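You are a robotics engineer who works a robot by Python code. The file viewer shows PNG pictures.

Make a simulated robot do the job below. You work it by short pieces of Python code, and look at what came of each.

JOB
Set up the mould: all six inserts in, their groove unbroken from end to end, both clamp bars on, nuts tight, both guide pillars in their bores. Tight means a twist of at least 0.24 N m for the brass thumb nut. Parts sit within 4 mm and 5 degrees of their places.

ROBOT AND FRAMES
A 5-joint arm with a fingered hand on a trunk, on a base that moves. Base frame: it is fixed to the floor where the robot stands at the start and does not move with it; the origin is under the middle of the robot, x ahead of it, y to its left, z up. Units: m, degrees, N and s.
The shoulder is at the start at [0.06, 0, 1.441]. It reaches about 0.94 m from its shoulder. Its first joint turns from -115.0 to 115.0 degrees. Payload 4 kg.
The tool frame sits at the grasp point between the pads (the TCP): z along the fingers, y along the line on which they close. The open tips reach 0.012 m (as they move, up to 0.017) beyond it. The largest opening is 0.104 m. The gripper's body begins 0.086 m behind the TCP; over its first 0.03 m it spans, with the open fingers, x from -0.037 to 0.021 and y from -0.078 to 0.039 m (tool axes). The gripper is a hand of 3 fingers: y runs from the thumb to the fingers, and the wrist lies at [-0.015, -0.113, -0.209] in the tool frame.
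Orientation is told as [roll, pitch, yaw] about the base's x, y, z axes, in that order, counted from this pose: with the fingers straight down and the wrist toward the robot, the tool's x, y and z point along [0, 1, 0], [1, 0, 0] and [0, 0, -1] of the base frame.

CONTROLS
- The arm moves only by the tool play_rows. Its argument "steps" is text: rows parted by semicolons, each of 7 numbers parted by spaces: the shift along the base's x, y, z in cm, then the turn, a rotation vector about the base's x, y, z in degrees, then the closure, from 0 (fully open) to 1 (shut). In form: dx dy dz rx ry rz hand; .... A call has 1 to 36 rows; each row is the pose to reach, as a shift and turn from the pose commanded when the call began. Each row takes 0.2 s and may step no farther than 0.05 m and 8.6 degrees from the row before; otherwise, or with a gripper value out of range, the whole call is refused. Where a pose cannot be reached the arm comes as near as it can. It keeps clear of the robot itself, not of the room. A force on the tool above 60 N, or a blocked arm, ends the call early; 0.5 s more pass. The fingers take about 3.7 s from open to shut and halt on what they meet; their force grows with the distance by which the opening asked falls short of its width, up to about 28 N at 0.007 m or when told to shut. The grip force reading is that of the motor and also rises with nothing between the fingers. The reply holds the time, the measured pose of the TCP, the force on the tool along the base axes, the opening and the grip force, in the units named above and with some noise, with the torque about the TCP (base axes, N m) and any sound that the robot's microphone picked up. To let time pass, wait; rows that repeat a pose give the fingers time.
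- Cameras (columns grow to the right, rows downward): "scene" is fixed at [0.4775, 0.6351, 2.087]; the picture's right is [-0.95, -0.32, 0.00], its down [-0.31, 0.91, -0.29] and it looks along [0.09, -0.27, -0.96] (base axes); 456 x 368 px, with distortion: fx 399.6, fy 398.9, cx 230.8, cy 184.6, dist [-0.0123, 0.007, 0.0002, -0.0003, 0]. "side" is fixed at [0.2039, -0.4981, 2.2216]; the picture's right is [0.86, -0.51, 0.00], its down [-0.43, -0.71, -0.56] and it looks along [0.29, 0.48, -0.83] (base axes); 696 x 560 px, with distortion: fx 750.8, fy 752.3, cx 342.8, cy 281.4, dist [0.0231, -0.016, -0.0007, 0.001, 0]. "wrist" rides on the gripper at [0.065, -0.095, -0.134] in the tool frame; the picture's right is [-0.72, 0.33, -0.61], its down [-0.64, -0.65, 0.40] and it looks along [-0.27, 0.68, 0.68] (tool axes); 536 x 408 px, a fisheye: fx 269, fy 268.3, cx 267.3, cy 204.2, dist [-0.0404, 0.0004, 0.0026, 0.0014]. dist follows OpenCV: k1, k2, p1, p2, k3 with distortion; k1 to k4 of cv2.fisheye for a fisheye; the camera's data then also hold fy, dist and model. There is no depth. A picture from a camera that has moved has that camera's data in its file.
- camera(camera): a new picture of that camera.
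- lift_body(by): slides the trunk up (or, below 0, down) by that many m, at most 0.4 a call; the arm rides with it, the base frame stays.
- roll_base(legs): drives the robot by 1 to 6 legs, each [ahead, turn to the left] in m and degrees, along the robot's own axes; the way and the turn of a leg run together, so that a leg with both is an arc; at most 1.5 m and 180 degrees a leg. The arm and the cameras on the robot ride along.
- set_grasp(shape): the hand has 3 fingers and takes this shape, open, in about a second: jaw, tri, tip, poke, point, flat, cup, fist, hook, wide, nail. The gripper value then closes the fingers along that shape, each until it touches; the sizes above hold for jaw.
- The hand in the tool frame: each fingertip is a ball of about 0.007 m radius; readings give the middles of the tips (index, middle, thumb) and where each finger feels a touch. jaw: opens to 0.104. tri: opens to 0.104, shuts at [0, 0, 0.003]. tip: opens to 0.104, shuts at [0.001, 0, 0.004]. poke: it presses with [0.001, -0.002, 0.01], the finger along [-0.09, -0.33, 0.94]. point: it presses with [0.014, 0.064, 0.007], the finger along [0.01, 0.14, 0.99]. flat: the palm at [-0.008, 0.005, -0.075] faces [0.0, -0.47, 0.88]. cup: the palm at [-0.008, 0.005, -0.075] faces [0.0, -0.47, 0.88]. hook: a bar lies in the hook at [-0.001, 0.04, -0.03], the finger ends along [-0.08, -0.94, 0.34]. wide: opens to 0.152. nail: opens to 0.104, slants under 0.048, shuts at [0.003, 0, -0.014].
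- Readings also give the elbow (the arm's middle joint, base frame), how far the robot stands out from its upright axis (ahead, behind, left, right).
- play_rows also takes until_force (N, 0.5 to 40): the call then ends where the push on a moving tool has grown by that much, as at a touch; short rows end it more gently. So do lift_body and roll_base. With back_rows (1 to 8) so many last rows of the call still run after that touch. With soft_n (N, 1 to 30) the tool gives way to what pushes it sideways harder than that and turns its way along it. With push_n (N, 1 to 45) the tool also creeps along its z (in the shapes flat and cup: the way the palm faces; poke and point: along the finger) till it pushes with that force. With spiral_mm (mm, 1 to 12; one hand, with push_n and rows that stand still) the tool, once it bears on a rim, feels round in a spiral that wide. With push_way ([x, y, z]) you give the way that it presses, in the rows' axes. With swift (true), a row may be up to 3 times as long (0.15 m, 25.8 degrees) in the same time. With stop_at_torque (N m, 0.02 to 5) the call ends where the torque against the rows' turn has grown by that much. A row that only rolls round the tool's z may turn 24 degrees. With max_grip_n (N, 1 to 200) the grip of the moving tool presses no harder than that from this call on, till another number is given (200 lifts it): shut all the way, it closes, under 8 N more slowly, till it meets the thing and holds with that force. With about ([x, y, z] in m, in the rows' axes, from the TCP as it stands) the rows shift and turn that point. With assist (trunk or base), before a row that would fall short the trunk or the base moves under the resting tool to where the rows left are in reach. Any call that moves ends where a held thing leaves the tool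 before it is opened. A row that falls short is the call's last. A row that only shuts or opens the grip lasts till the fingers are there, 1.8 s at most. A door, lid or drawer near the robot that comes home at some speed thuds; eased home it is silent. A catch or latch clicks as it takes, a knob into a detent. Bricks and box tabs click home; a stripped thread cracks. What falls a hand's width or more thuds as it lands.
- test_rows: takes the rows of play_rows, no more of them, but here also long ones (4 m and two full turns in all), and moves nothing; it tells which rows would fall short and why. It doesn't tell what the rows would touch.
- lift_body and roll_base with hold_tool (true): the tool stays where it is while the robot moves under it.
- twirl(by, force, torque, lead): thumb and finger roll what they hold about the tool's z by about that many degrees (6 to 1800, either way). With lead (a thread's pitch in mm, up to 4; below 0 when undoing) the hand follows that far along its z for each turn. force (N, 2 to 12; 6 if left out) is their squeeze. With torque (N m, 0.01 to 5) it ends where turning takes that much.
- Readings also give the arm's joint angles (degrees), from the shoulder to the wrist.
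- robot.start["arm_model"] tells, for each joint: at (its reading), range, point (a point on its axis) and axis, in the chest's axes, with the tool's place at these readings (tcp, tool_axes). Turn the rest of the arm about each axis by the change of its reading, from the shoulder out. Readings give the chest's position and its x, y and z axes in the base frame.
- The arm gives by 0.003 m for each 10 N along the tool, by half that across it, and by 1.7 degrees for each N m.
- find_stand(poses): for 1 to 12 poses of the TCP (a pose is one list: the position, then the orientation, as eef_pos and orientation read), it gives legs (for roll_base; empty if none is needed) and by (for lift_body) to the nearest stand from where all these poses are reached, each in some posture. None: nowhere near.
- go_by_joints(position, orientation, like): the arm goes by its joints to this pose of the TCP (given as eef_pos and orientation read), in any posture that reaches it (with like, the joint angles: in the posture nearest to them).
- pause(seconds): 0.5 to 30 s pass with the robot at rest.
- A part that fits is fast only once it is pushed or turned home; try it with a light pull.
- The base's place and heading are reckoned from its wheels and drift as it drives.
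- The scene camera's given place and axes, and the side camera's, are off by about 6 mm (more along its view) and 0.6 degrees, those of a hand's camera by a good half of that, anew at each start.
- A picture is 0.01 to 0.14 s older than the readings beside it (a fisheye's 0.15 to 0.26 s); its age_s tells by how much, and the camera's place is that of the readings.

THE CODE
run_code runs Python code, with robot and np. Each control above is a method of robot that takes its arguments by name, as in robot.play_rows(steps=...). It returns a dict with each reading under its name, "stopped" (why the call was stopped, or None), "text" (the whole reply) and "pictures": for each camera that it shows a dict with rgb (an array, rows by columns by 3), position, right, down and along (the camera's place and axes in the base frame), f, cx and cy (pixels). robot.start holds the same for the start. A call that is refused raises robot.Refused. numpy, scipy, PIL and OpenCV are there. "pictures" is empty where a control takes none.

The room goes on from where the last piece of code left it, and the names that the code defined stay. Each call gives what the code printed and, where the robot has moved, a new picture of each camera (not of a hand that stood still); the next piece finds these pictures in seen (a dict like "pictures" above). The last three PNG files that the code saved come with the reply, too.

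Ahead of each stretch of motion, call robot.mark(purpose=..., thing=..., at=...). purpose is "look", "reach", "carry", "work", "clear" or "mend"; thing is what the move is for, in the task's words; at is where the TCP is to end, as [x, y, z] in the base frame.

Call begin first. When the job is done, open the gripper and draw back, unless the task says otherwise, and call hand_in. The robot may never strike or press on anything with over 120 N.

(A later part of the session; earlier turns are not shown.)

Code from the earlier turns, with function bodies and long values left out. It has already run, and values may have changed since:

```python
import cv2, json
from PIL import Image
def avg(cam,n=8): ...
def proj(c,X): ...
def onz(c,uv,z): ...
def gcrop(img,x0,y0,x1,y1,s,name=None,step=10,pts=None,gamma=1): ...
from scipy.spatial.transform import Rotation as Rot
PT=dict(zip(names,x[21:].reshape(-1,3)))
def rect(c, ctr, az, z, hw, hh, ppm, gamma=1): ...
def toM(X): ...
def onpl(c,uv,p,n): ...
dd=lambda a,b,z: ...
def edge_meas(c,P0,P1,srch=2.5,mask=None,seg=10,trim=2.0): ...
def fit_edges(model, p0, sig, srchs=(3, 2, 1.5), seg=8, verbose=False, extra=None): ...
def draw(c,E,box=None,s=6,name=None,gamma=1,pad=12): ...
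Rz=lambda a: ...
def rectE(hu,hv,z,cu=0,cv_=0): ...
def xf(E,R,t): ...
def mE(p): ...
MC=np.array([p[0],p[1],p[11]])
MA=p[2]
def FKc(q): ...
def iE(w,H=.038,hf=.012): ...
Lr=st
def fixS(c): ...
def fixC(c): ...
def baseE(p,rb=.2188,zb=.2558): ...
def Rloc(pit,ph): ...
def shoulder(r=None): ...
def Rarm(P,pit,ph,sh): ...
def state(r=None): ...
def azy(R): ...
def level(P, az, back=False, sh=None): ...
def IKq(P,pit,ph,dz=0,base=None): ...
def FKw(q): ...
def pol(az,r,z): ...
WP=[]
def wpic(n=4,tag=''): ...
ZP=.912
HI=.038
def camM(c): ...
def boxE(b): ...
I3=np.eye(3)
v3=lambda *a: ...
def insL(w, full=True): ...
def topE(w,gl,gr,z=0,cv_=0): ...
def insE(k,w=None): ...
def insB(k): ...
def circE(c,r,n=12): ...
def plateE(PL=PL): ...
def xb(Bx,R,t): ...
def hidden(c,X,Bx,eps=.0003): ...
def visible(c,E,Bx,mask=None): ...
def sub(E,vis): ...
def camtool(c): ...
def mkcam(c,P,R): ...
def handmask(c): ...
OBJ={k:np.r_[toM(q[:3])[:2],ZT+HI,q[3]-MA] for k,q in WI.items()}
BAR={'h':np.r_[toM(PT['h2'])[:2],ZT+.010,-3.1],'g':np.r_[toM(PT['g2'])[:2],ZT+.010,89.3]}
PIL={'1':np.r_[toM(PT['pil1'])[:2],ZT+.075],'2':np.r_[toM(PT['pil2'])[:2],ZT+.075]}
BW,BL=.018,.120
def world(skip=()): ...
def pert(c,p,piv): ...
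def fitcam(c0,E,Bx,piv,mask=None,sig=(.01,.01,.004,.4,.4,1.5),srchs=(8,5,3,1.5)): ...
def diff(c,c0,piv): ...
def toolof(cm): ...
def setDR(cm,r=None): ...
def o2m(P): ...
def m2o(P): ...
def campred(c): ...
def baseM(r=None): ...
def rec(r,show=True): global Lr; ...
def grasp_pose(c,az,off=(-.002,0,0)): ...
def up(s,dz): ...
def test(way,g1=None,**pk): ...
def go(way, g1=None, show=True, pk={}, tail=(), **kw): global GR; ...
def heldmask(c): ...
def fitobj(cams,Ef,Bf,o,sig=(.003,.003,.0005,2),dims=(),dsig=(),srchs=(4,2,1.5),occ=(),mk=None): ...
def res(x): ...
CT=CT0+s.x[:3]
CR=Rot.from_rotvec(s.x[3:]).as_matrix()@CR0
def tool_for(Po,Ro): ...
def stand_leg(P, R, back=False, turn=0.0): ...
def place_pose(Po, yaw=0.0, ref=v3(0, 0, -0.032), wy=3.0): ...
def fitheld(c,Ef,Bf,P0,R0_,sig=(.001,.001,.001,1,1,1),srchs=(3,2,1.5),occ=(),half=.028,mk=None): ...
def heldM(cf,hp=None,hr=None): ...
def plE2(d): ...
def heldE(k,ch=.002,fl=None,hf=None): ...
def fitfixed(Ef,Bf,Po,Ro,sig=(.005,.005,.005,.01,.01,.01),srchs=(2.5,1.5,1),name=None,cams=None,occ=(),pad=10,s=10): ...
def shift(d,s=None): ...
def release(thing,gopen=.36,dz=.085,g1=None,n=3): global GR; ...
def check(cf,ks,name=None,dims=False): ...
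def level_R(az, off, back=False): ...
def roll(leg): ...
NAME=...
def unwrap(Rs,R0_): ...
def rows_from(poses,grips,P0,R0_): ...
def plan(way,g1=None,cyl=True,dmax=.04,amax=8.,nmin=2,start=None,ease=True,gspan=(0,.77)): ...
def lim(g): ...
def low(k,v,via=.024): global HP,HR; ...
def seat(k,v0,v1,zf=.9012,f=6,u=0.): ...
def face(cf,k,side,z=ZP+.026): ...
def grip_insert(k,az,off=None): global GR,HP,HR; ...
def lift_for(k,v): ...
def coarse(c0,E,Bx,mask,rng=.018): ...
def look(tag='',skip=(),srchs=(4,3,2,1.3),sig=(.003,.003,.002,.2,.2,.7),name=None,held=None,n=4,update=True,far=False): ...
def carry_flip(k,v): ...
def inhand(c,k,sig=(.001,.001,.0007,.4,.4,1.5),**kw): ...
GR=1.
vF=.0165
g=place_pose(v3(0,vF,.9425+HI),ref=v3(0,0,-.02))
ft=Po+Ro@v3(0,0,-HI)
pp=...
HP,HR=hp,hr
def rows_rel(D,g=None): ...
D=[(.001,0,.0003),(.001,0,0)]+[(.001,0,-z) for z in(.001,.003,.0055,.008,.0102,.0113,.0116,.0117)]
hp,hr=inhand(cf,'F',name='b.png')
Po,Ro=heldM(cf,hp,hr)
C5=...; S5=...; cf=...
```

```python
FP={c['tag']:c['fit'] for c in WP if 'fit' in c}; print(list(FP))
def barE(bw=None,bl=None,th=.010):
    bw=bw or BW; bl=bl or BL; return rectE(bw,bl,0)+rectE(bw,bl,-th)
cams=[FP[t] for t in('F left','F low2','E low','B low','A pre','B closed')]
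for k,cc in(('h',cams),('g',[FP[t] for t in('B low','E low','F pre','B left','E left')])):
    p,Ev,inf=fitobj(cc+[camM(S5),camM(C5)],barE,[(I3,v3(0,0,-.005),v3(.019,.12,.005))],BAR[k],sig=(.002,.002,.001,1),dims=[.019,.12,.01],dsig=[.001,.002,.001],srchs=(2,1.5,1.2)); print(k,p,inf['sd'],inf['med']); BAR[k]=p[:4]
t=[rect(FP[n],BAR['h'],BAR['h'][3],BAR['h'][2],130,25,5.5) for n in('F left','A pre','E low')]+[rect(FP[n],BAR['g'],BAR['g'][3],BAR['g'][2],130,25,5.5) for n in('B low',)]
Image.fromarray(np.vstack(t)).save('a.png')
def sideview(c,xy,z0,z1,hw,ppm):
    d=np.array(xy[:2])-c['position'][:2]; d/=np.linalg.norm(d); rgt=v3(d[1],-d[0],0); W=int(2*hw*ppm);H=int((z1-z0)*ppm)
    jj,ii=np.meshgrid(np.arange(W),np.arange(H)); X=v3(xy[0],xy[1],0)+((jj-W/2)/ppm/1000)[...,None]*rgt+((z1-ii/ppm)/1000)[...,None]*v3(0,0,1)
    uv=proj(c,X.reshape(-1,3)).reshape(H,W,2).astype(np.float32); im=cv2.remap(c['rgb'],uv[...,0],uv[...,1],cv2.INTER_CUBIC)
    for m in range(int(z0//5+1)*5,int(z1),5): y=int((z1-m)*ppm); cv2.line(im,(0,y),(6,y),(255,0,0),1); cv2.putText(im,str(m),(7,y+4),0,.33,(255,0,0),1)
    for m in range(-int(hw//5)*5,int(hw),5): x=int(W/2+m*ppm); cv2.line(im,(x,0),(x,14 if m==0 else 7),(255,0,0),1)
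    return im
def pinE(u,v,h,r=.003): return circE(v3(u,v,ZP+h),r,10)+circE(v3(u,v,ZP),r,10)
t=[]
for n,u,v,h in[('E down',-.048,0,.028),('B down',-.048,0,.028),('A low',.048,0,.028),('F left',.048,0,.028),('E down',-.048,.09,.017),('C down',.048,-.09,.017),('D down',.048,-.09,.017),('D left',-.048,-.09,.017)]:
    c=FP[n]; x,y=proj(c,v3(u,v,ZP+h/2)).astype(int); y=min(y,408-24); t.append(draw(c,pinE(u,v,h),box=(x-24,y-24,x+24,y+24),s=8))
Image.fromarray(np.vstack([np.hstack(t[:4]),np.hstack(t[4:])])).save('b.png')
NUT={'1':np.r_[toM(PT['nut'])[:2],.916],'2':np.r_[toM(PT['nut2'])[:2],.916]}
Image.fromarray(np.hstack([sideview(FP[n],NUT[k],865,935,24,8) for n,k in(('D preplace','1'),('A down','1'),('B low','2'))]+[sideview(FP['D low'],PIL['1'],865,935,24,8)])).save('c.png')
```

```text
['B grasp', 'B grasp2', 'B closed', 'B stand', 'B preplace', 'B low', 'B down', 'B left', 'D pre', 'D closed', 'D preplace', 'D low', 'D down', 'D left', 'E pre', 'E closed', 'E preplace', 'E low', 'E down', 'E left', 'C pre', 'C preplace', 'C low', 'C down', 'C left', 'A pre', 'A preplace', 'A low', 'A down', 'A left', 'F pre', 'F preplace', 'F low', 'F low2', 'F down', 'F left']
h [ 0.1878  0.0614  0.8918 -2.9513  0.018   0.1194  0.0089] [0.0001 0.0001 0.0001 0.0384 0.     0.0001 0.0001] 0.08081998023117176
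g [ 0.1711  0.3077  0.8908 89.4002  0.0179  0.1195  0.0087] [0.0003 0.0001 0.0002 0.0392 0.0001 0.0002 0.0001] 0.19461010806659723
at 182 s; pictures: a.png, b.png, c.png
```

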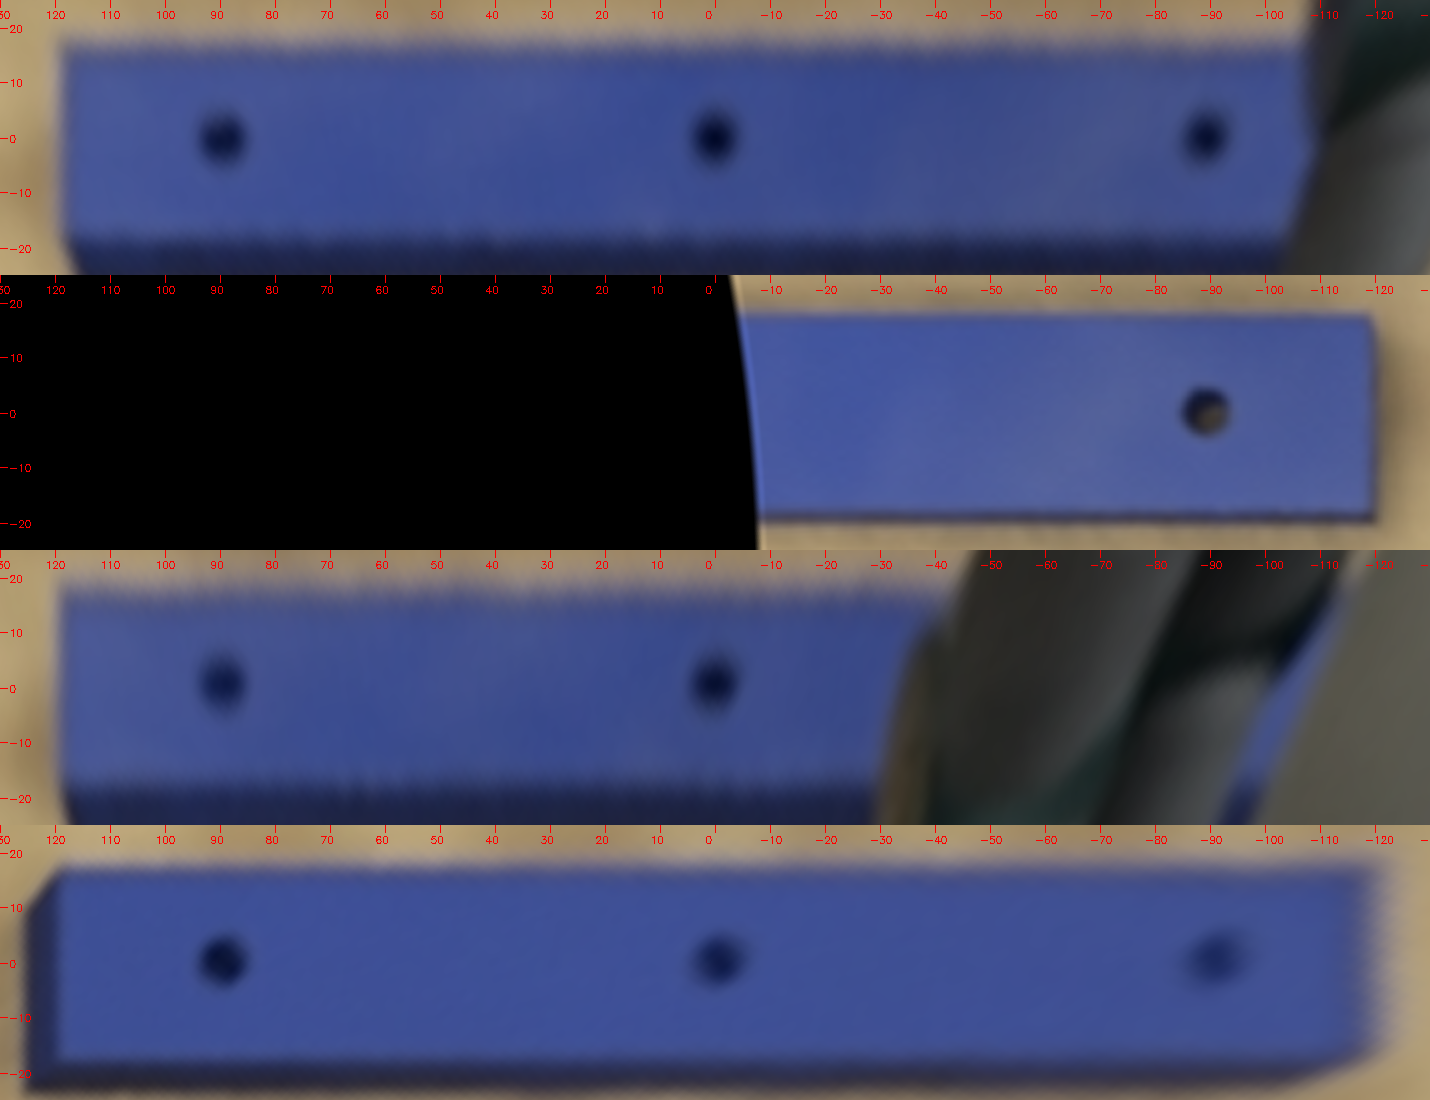

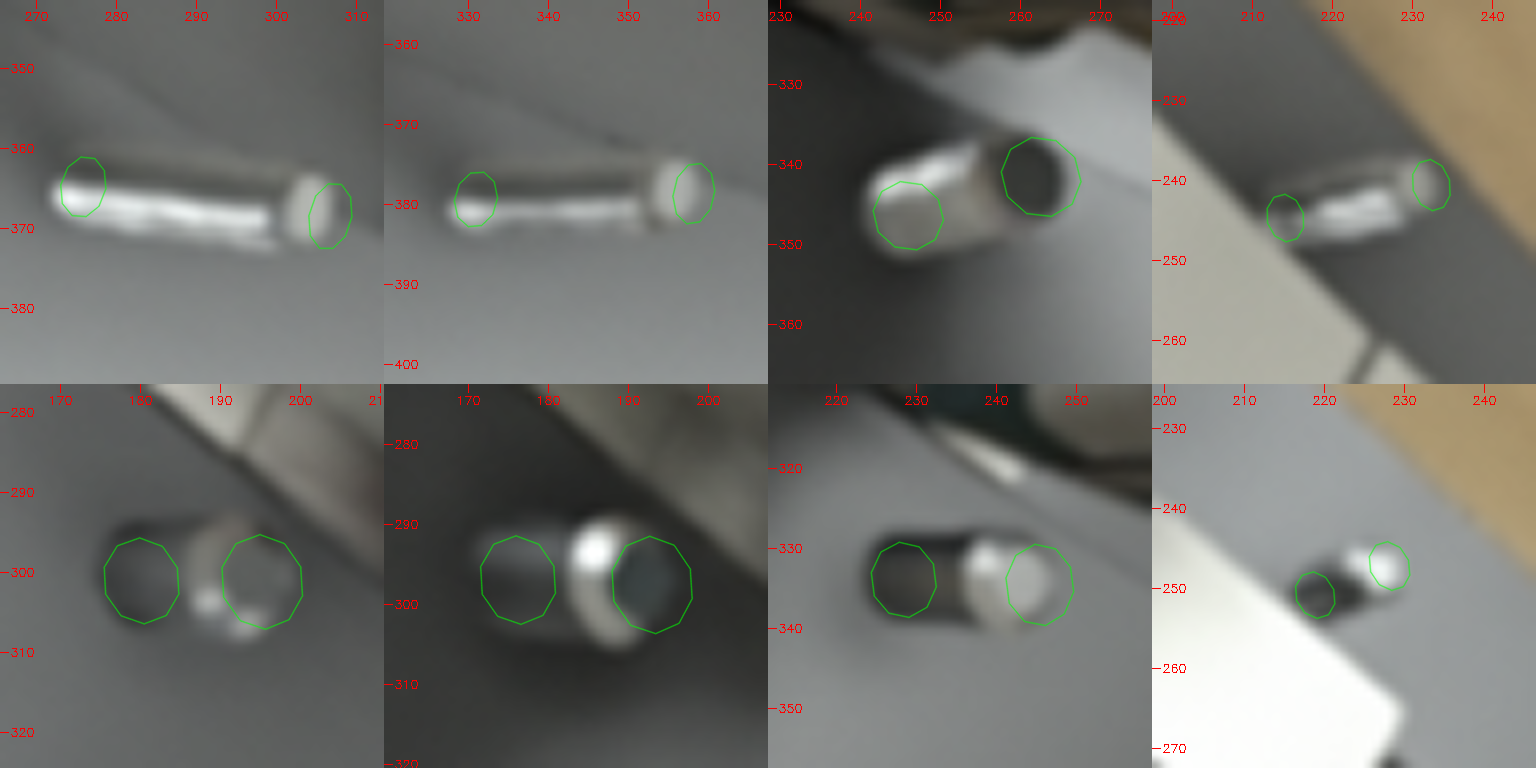

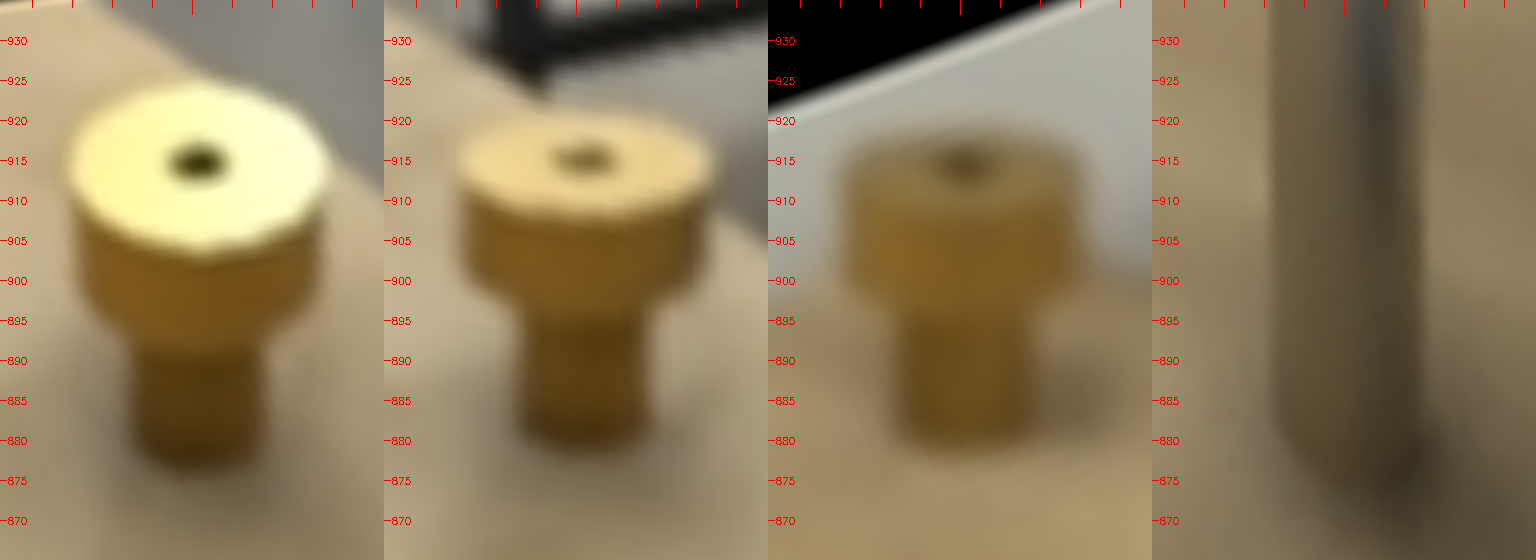

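```python
BL=.1195; BT=.0095; BAR['g'][2]=BAR['h'][2]=.8918
barB=[(I3,v3(0,0,-BT/2),v3(BW,BL,BT/2))]
k='h'; az=BAR[k][3]; R=level_R(az,0); BZ=.8943; OFB=(-.002,0,0); P=np.r_[BAR[k][:2],BZ]-R@OFB
leg=stand_leg(P,R)
robot.mark(purpose='reach',thing='first clamp bar',at=m2o(P).tolist())
roll(leg)
g=up(grasp_pose(np.r_[BAR[k][:2],BZ],az,OFB),.035); print(g)
s0=state(); way=[(g[0]+(s0[0]-g[0])*[.25,.25,.6],g[1],g[2]),g]
if test(way,.45):
    go(way,.45,pk=dict(gspan=(.3,.35))); cf=look('h pre',far=True,name='a.png'); print(baseM())
    p,Ev,inf=fitobj([cf],lambda:barE(th=.009),barB,BAR['h'],sig=(.002,.002,.001,1)); print(p,inf['sd'],inf['med']); draw(cf,Ev,name='b.png',s=4)
```

```text
leg -0.055 turn 0.0 base [-0.39   0.018] head 86.7 arm az -3.0 joint1 89.7 r 0.575 wrist r 0.462
t 183.4 M [  -1.8  -32.  1011.9] o [-12.9, 0.2, 12.1] F [-0.3, 0.1, -0.2] T [0.01, -0.04, 0.0] w 0.065 g 0.1 q [103.3, 38.7, 140.7, -37.9, -20.9] stop None
base [-0.3897  0.0166 86.7208]
(array([0.7183, 0.4236, 0.9285]), np.float64(143.00218987845116), np.float64(0.1817163545175049))
t 185.6 M [187.7  62.8 929.9] o [0.0, 0.6, 8.7] F [-0.5, 0.7, -0.2] T [0.02, 0.03, 0.0] w 0.0564 g 0.0 q [90.0, 61.0, 100.7, -18.2, 0.0] stop None
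    {"joints allow a turn about the tool's z of": [0.0, 0.0]}
look h pre [-1.58  0.27  1.98 -0.04 -0.17  0.32] med 0.08 n 64 sd [0.1  0.17 0.1  0.06 0.12 0.05]
[-0.391   0.0137 87.0359]
[ 0.1878  0.0612  0.8918 -2.9476] [0.0001 0.0001 0.0001 0.0336] 0.052986035859866526
at 186 s; pictures: scene, wrist, side, a.png, b.png
```

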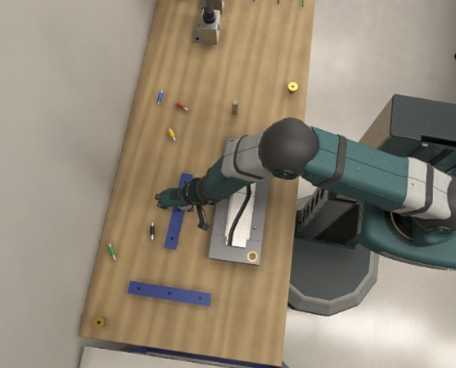

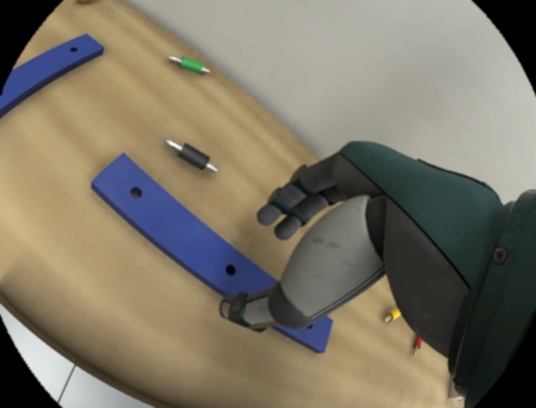

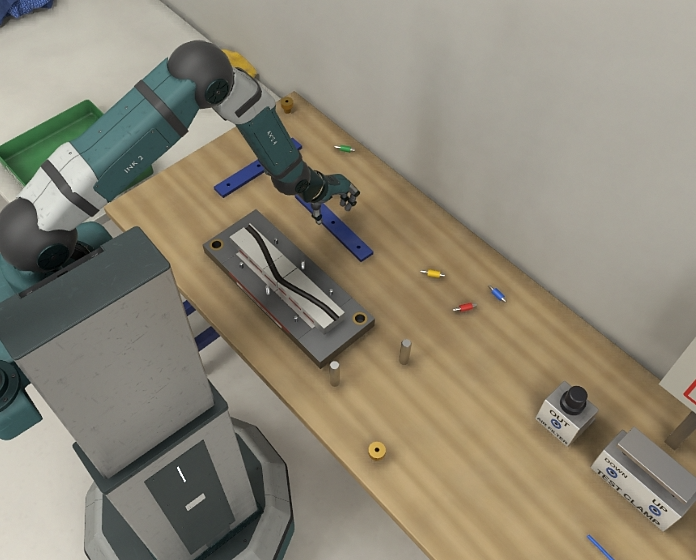

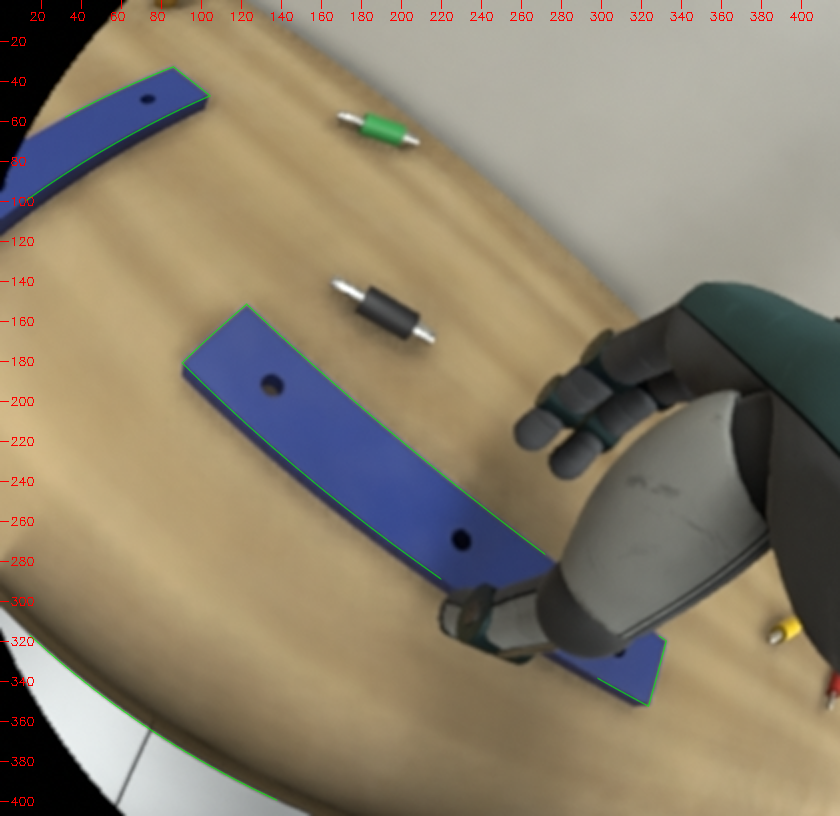

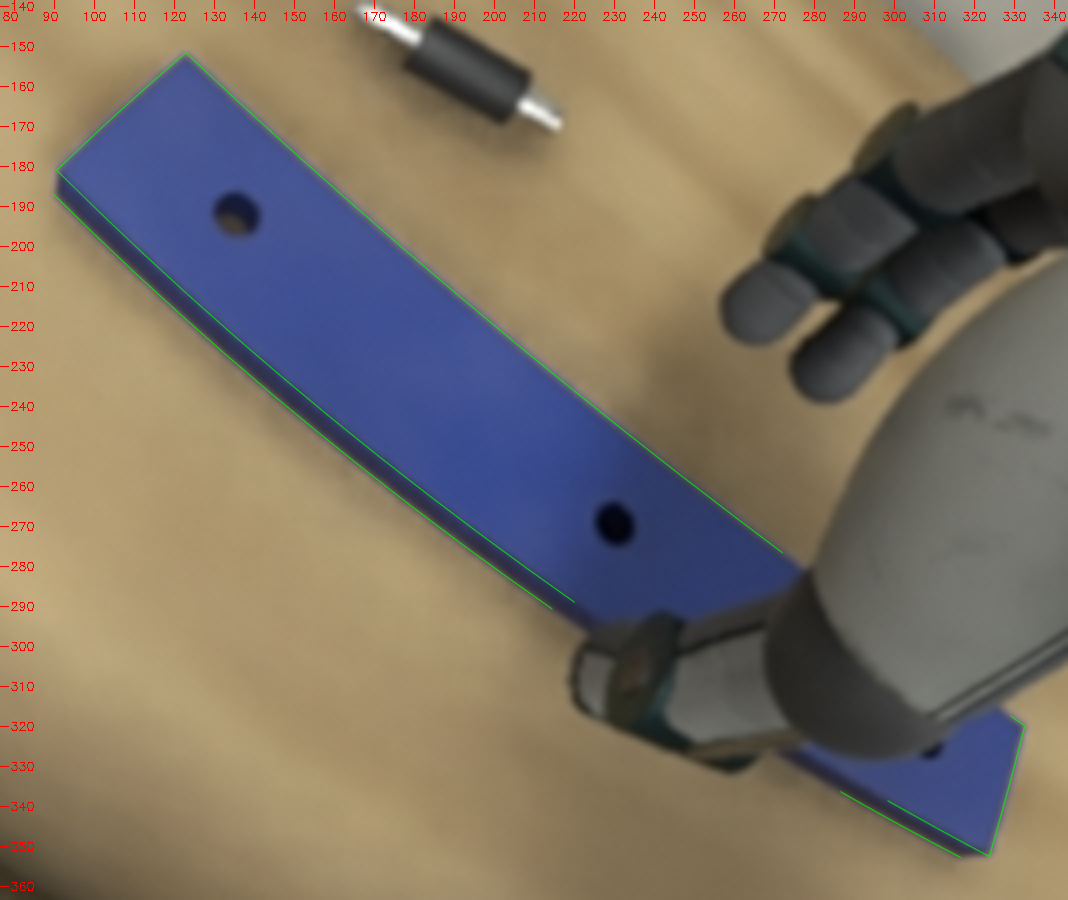

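```python
g=grasp_pose(np.r_[BAR['h'][:2],.8938],BAR['h'][3],OFB)
go([up(g,.016),g],pk=dict(dmax=.01),until_force=4)
cf=look('h down'); P,R=toolof(cf); print((P+np.array(Lr['fingertips'])@R.T)*1000)
rec(robot.play_rows(steps='0 0 0 0 0 0 1')); GR=1.; print(Lr['fingertips'])
cg=look('h closed',update=False); gcrop(cg['rgb'],100,120,380,350,4,'a.png');
```

```text
t 187.9 M [187.5  63.7 894.2] o [0.0, -0.4, 8.6] F [0.3, 0.6, 3.0] T [-0.02, 0.14, -0.02] w 0.0564 g 0.1 q [90.0, 66.8, 97.1, -21.2, 0.1] stop None
    {'touch': [None, None, [0.0044, -0.0409, 0.0112]], "joints allow a turn about the tool's z of": [0.0, 0.0]}
look h down [ 0.65 -1.44  0.96  0.   -0.08 -0.09] med 0.07 n 59 sd [0.06 0.11 0.08 0.05 0.1  0.04]
[[223.1475  66.5849 891.4013]
 [221.898   49.3275 891.2969]
 [151.8059  64.3021 892.1114]]
t 189.8 M [188.6  62.1 895.2] o [0.1, -0.3, 8.8] F [1.6, 1.5, 3.9] T [-0.03, 0.01, -0.03] w 0.0261 g 28.0 q [90.0, 66.8, 97.1, -21.3, 0.2] stop None
    {'mean force': [0.04, 0.06, 3.31], 'touch': [[0.0064, 0.0135, 0.0042], [-0.011, 0.0137, 0.0026], [-0.0005, -0.0217, 0.003]], "joints allow a turn about the tool's z of": [0.0, 0.0]}
[[0.007, 0.0181, 0.0045], [-0.0112, 0.0188, 0.0039], [0.0003, -0.0256, 0.0022]]
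look h closed [ 0.34 -1.58  3.05  0.28  2.2  -0.68] med 0.08 n 48 sd [0.08 0.13 0.14 0.09 0.13 0.05]
Traceback (most recent call last):
  File "code55", line 6, in <module>
    cg=look('h closed',update=False); gcrop(cg['rgb'],100,120,380,350,4,'a.png');
  File "code42", line 23, in look
    assert max(abs(d[3:5]))<1.1,'doubtful fit'
           ^^^^^^^^^^^^^^^^^^^^
AssertionError: doubtful fit
at 190 s; pictures: scene, wrist, side
```

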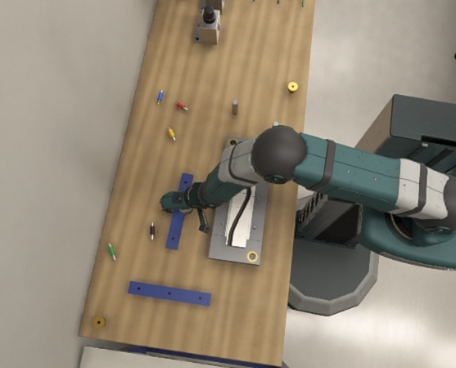

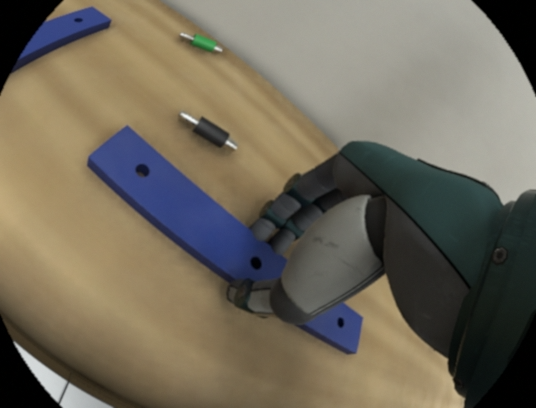

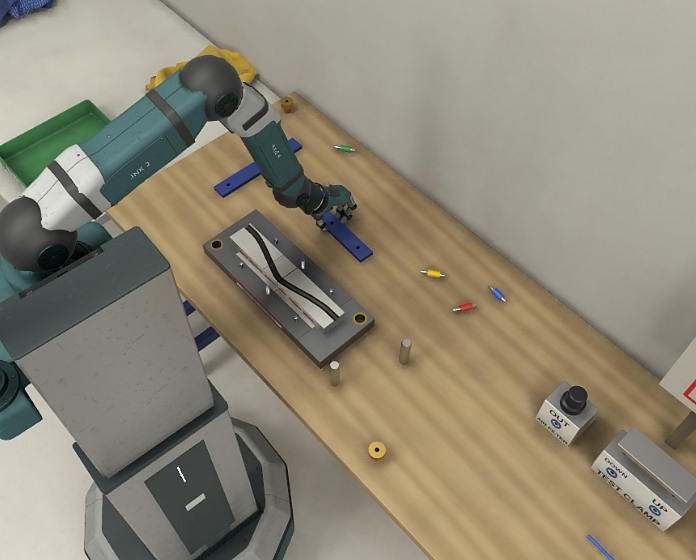

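```python
def barmask(c):
    m=np.zeros((408,536),np.uint8)
    cv2.fillPoly(m,[np.array([(224,283),(236,274),(270,275),(283,252),(295,232),(318,206),(360,185),(536,180),(536,408),(400,408),(384,305),(378,284),(312,325),(292,329),(262,322),(236,315),(224,305)])],1)
    return m.astype(bool)
def barinhand(c,sig=(.002,.002,.001,1.5,2,2),name=None,srchs=(5,3,2,1.3)):
    ct=mkcam(c,CT,CR); E=barE(th=.009)+sum([circE(v3(0,v,0),.0045,6) for v in(-.0895,0,.0895)],[]); hp,hr=HP,HR
    tch=np.array([t for t in c['r'].get('touch',[]) if t is not None])
    vis=visible(ct,xf(E,hr,hp),xb(barB,hr,hp),barmask(c))
    ps=lambda p:(Rot.from_rotvec(p[3:6],degrees=True).as_matrix()@HR,HP+p[:3])
    def ex(p):
        if tch.shape!=(3,3): return np.zeros(1)
        R_,P_=ps(p); t=(tch-P_)@R_; return np.array([(t[:2,0].mean()+t[2,0])/2/.0007])
    p,inf=fit_edges(lambda p:[(ct,a,b,None) for a,b in sub(xf(E,*ps(p)),vis)],np.zeros(6),sig,srchs=srchs,extra=ex)
    print('bar in hand',(p*[1e3,1e3,1e3,1,1,1]).round(2),'sd',(inf['sd']*[1e3,1e3,1e3,1,1,1]).round(2),'med %.2f n %d'%(inf['med'],inf['n']),ex(p).round(1))
    hr,hp=ps(p); print('  tips in bar',((np.array(c['r']['fingertips'])-hp)@hr*1000).round(1).tolist())
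    if name: draw(ct,sub(xf(E,hr,hp),vis),name=name,s=4)
    return hp,hr
cg=campred(WP[-1]); P,R=toolof(cg); o=BAR.pop('h'); HR=R.T@Rz(o[3]); HP=R.T@(o[:3]-P); HP[1]=-.004
HP,HR=barinhand(cg,sig=(.002,.002,.001,.3,.3,2)); print(HP)
robot.mark(purpose='carry',thing='first clamp bar',at=m2o(tool_for(v3(.048,0,.947),I3)[0]).tolist())
s0=state(); go([up(s0,.09)],pk=dict(dmax=.02))
c=wpic(tag='h lifted'); hp,hr=barinhand(c,name='a.png',srchs=(8,5,3,1.3))
```

```text
bar in hand [-0.12  0.93 -0.34  0.18  0.08 -0.85] sd [0.12 0.07 0.12 0.16 0.09 0.06] med 0.06 n 105 [-1.4]
  tips in bar [[21.3, 7.6, -1.3], [21.7, -10.6, -0.7], [-22.5, 1.5, 0.7]]
[-0.0009 -0.0031  0.0031]
t 191.8 M [188.5  63.9 983.8] o [0.1, -0.5, 8.7] F [0.4, 0.1, -5.8] T [0.04, 0.0, 0.04] w 0.0248 g 27.7 q [89.8, 53.2, 105.1, -15.9, 0.2] stop None
    {'touch': [[0.0064, 0.0143, 0.0043], [-0.0105, 0.0141, 0.0043], [0.0003, -0.0217, 0.0035]], "joints allow a turn about the tool's z of": [0.0, 0.0]}
bar in hand [  2.18  -0.6    5.78 -26.3   -0.57   1.11] sd [0.18 0.1  0.19 0.29 0.14 0.04] med 0.04 n 80 [3.]
  tips in bar [[21.5, 4.9, -5.2], [22.4, -12.4, -5.5], [-16.8, -1.2, 15.5]]
at 192 s; pictures: scene, wrist, side, a.png
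```

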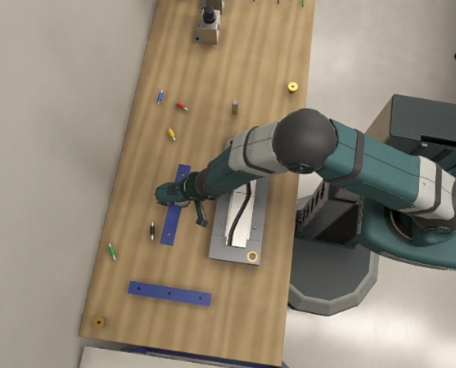

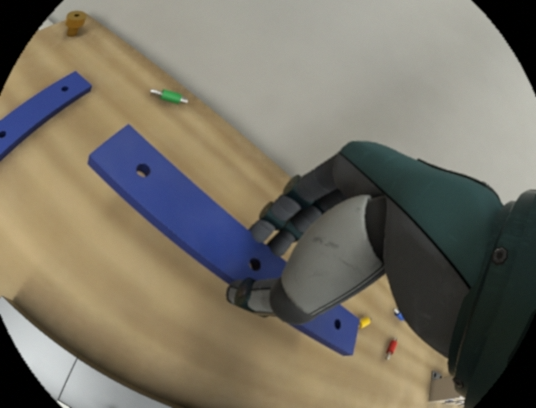

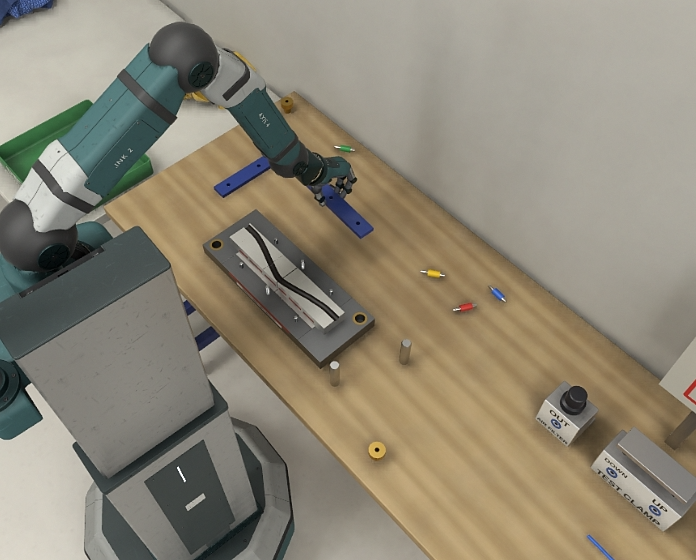

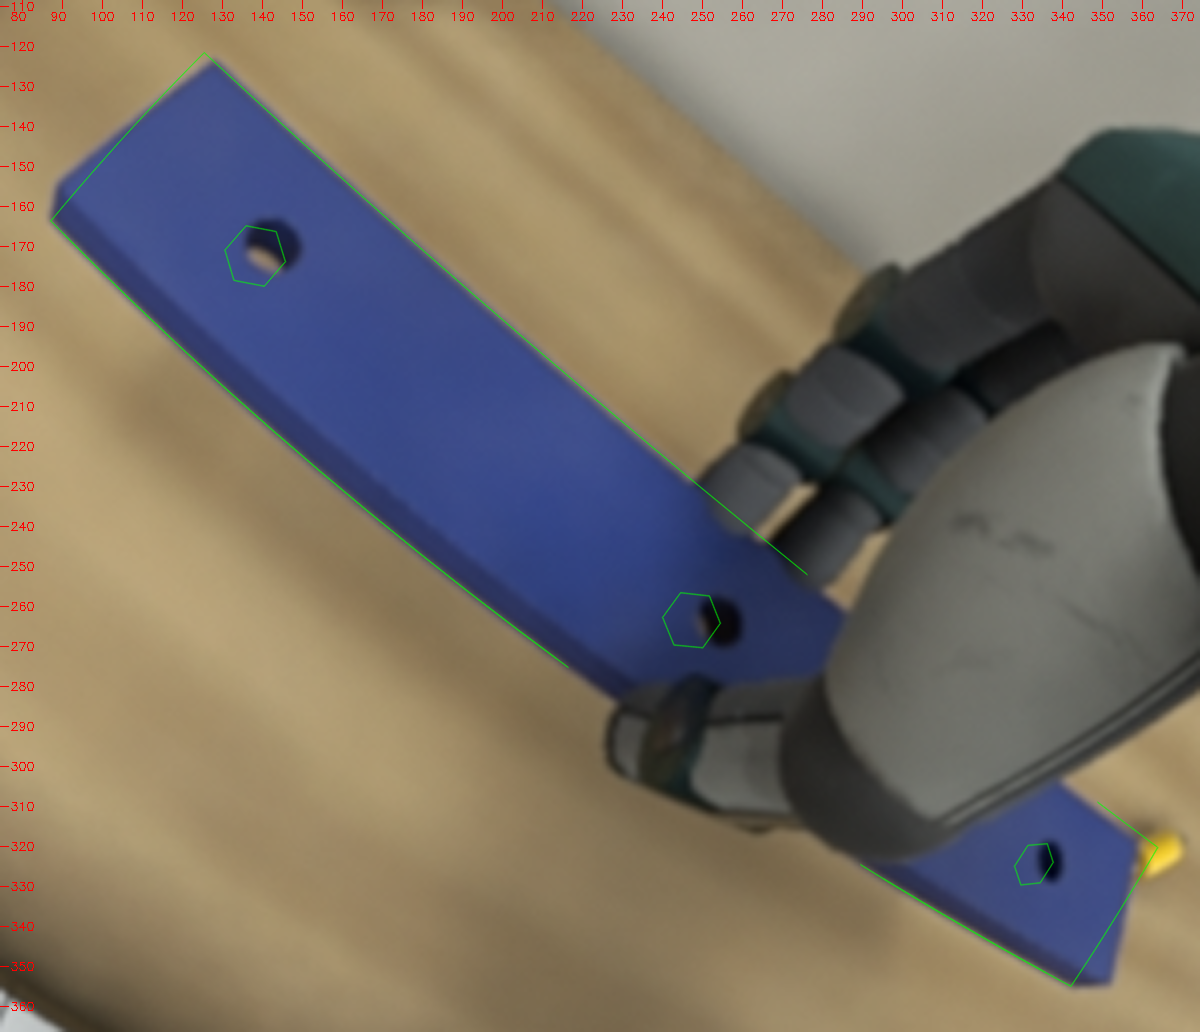

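```python
hp,hr=barinhand(c,name='a.png',sig=(.002,.002,.002,3,2,2),srchs=(2.5,2,1.5,1.2)); print(Lr['fingertips'])
a=gcrop(cg['rgb'],210,200,310,320,7); b=gcrop(c['rgb'],210,200,310,320,7); Image.fromarray(np.hstack([a,b])).save('b.png')
```

```text
bar in hand [-0.31 -0.48  1.14  0.17  1.17  0.41] sd [0.1  0.07 0.11 0.17 0.09 0.05] med 0.04 n 103 [-0.3]
  tips in bar [[21.6, 7.2, 0.1], [22.3, -10.1, 0.8], [-22.1, 1.7, 1.7]]
[[0.0061, 0.018, 0.0042], [-0.0112, 0.0188, 0.0039], [0.0003, -0.0256, 0.0022]]
at 192 s; pictures: a.png, b.png
```

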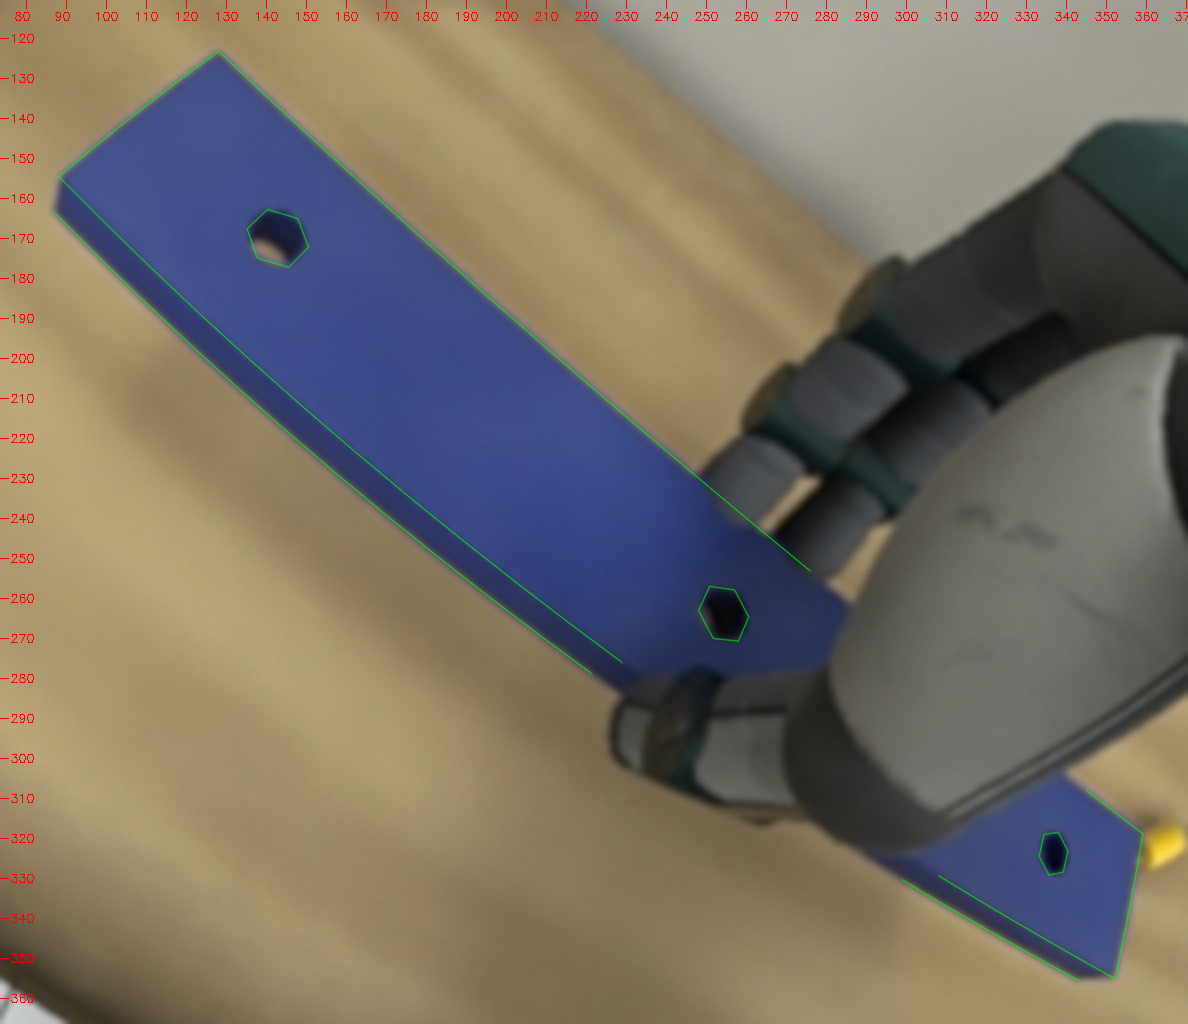

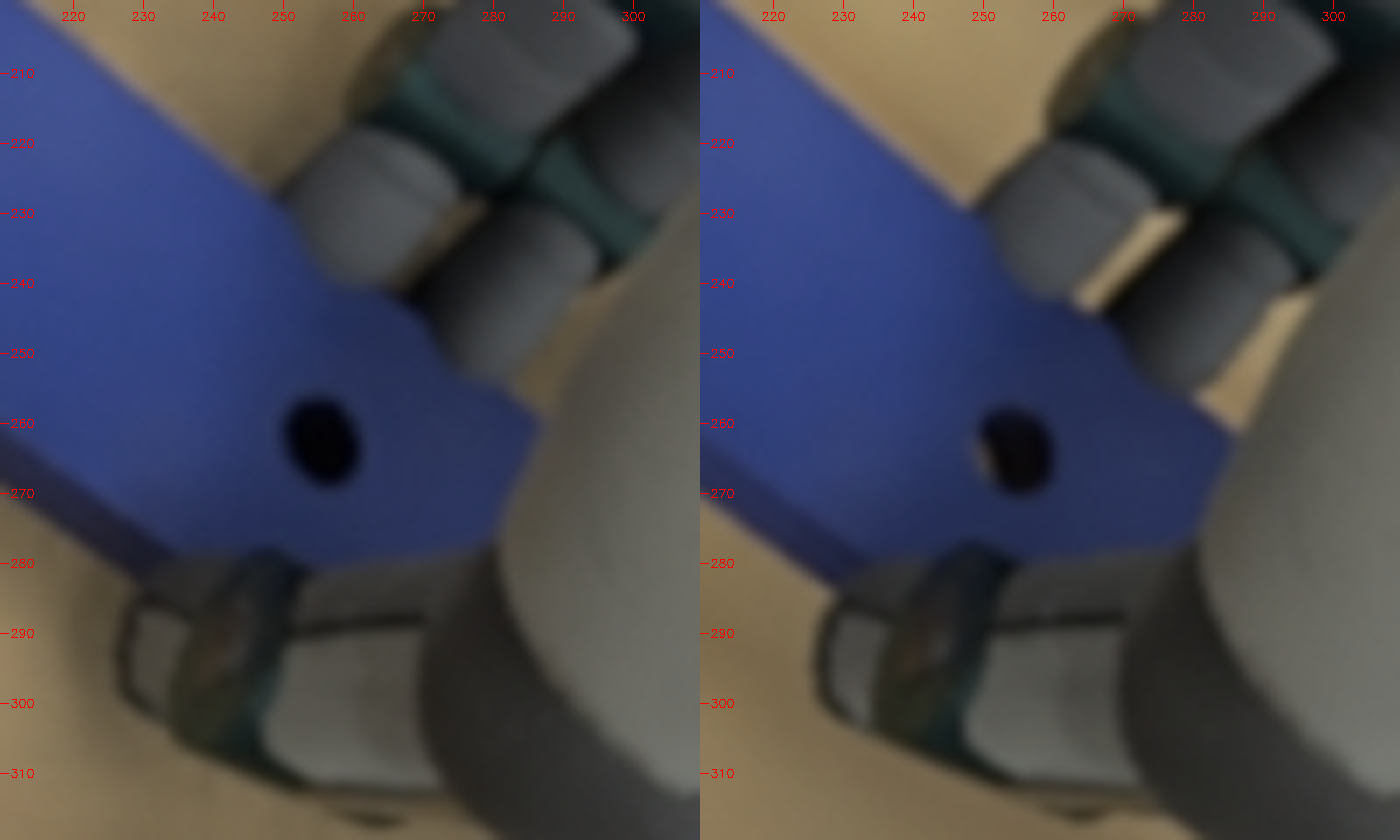

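```python
HP,HR=hp,hr; BT=.009; barB=[(I3,v3(0,0,-BT/2),v3(BW,BL,BT/2))]
def barM(cf,hp,hr):
    P,R=toolof(cf); Po=P+R@hp; Ro=R@hr; H=np.array([Po+Ro@v3(0,v,-BT) for v in(.0895,0,-.0895)])
    print('holes (underside)',(H*1000).round(2).tolist(),'rot',Rot.from_matrix(Ro).as_rotvec(degrees=True).round(2)); return H,Po,Ro
def barlook(tag,far=False):
    global HP,HR
    cf=look(tag,held=xb(barB,HR,HP),far=far,name='a.png',skip='gh'); HP,HR=barinhand(cf,name='b.png',sig=(.002,.002,.002,2,2,2),srchs=(2.5,2.5,2,1.2)); return barM(cf,HP,HR)
bp=lambda u,zb,v=0.:place_pose(v3(u,v,zb+BT),ref=v3(0,0,-BT),wy=6.)
leg=stand_leg(*tool_for(v3(.048,0,.947),I3))
roll(leg); assert Lr['gripper_width']>.02
g=bp(.048,.952); print(place_pose.err); s0=state()
go([(g[0]+(s0[0]-g[0])*[.15,.15,.7],g[1],g[2]),g],pk=dict(dmax=.025))
H,Po,Ro=barlook('h preplace',True); bp(.048,.942); print(place_pose.err,baseM())
```

```text
leg -0.071 turn 0.0 base [-0.394 -0.058] head 86.9 arm az -1.9 joint1 88.9 r 0.443 wrist r 0.327
t 193.3 M [185.2  -6.4 983. ] o [0.1, -0.5, 8.7] F [0.5, 0.1, -5.3] T [-0.02, -0.05, 0.01] w 0.0248 g 28.1 q [89.9, 53.3, 105.0, -15.9, 0.2] stop None
    {'touch': [[0.0064, 0.0142, 0.0047], [-0.0105, 0.014, 0.0036], [-0.0002, -0.0222, 0.0028]]}
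base [-0.3952 -0.0517 86.8496]
[-0.4889  0.0236 -0.0095]
t 195.4 M [ 50.7   2.  965.4] o [-1.7, -0.3, 11.5] F [0.6, -0.8, -6.2] T [0.04, 0.01, -0.02] w 0.0248 g 28.0 q [89.5, 49.4, 129.4, -36.4, -2.8] stop None
    {'touch': [[0.0058, 0.0141, 0.0045], [-0.0104, 0.0133, 0.0044], [0.0002, -0.0225, 0.003]], "joints allow a turn about the tool's z of": [0.0, 0.0]}
look h preplace [ 1.14  0.64 -1.31 -0.01  0.12 -0.28] med 0.26 n 157 sd [0.08 0.07 0.13 0.05 0.09 0.04]
bar in hand [ 0.07 -0.43 -0.37  0.1  -0.64 -0.41] sd [0.11 0.08 0.13 0.17 0.09 0.06] med 0.09 n 103 [-0.6]
  tips in bar [[22.1, 6.9, -0.1], [23.2, -9.7, 0.5], [-21.6, 1.8, 1.3]]
holes (underside) [[47.26, 90.74, 949.42], [47.73, 1.26, 951.3], [48.2, -88.22, 953.18]] rot [-1.2   0.59  0.29]
[-1.1184  0.0658 -0.0218] [-0.3943 -0.0487 86.5657]
at 195 s; pictures: scene, wrist, side, a.png, b.png
```

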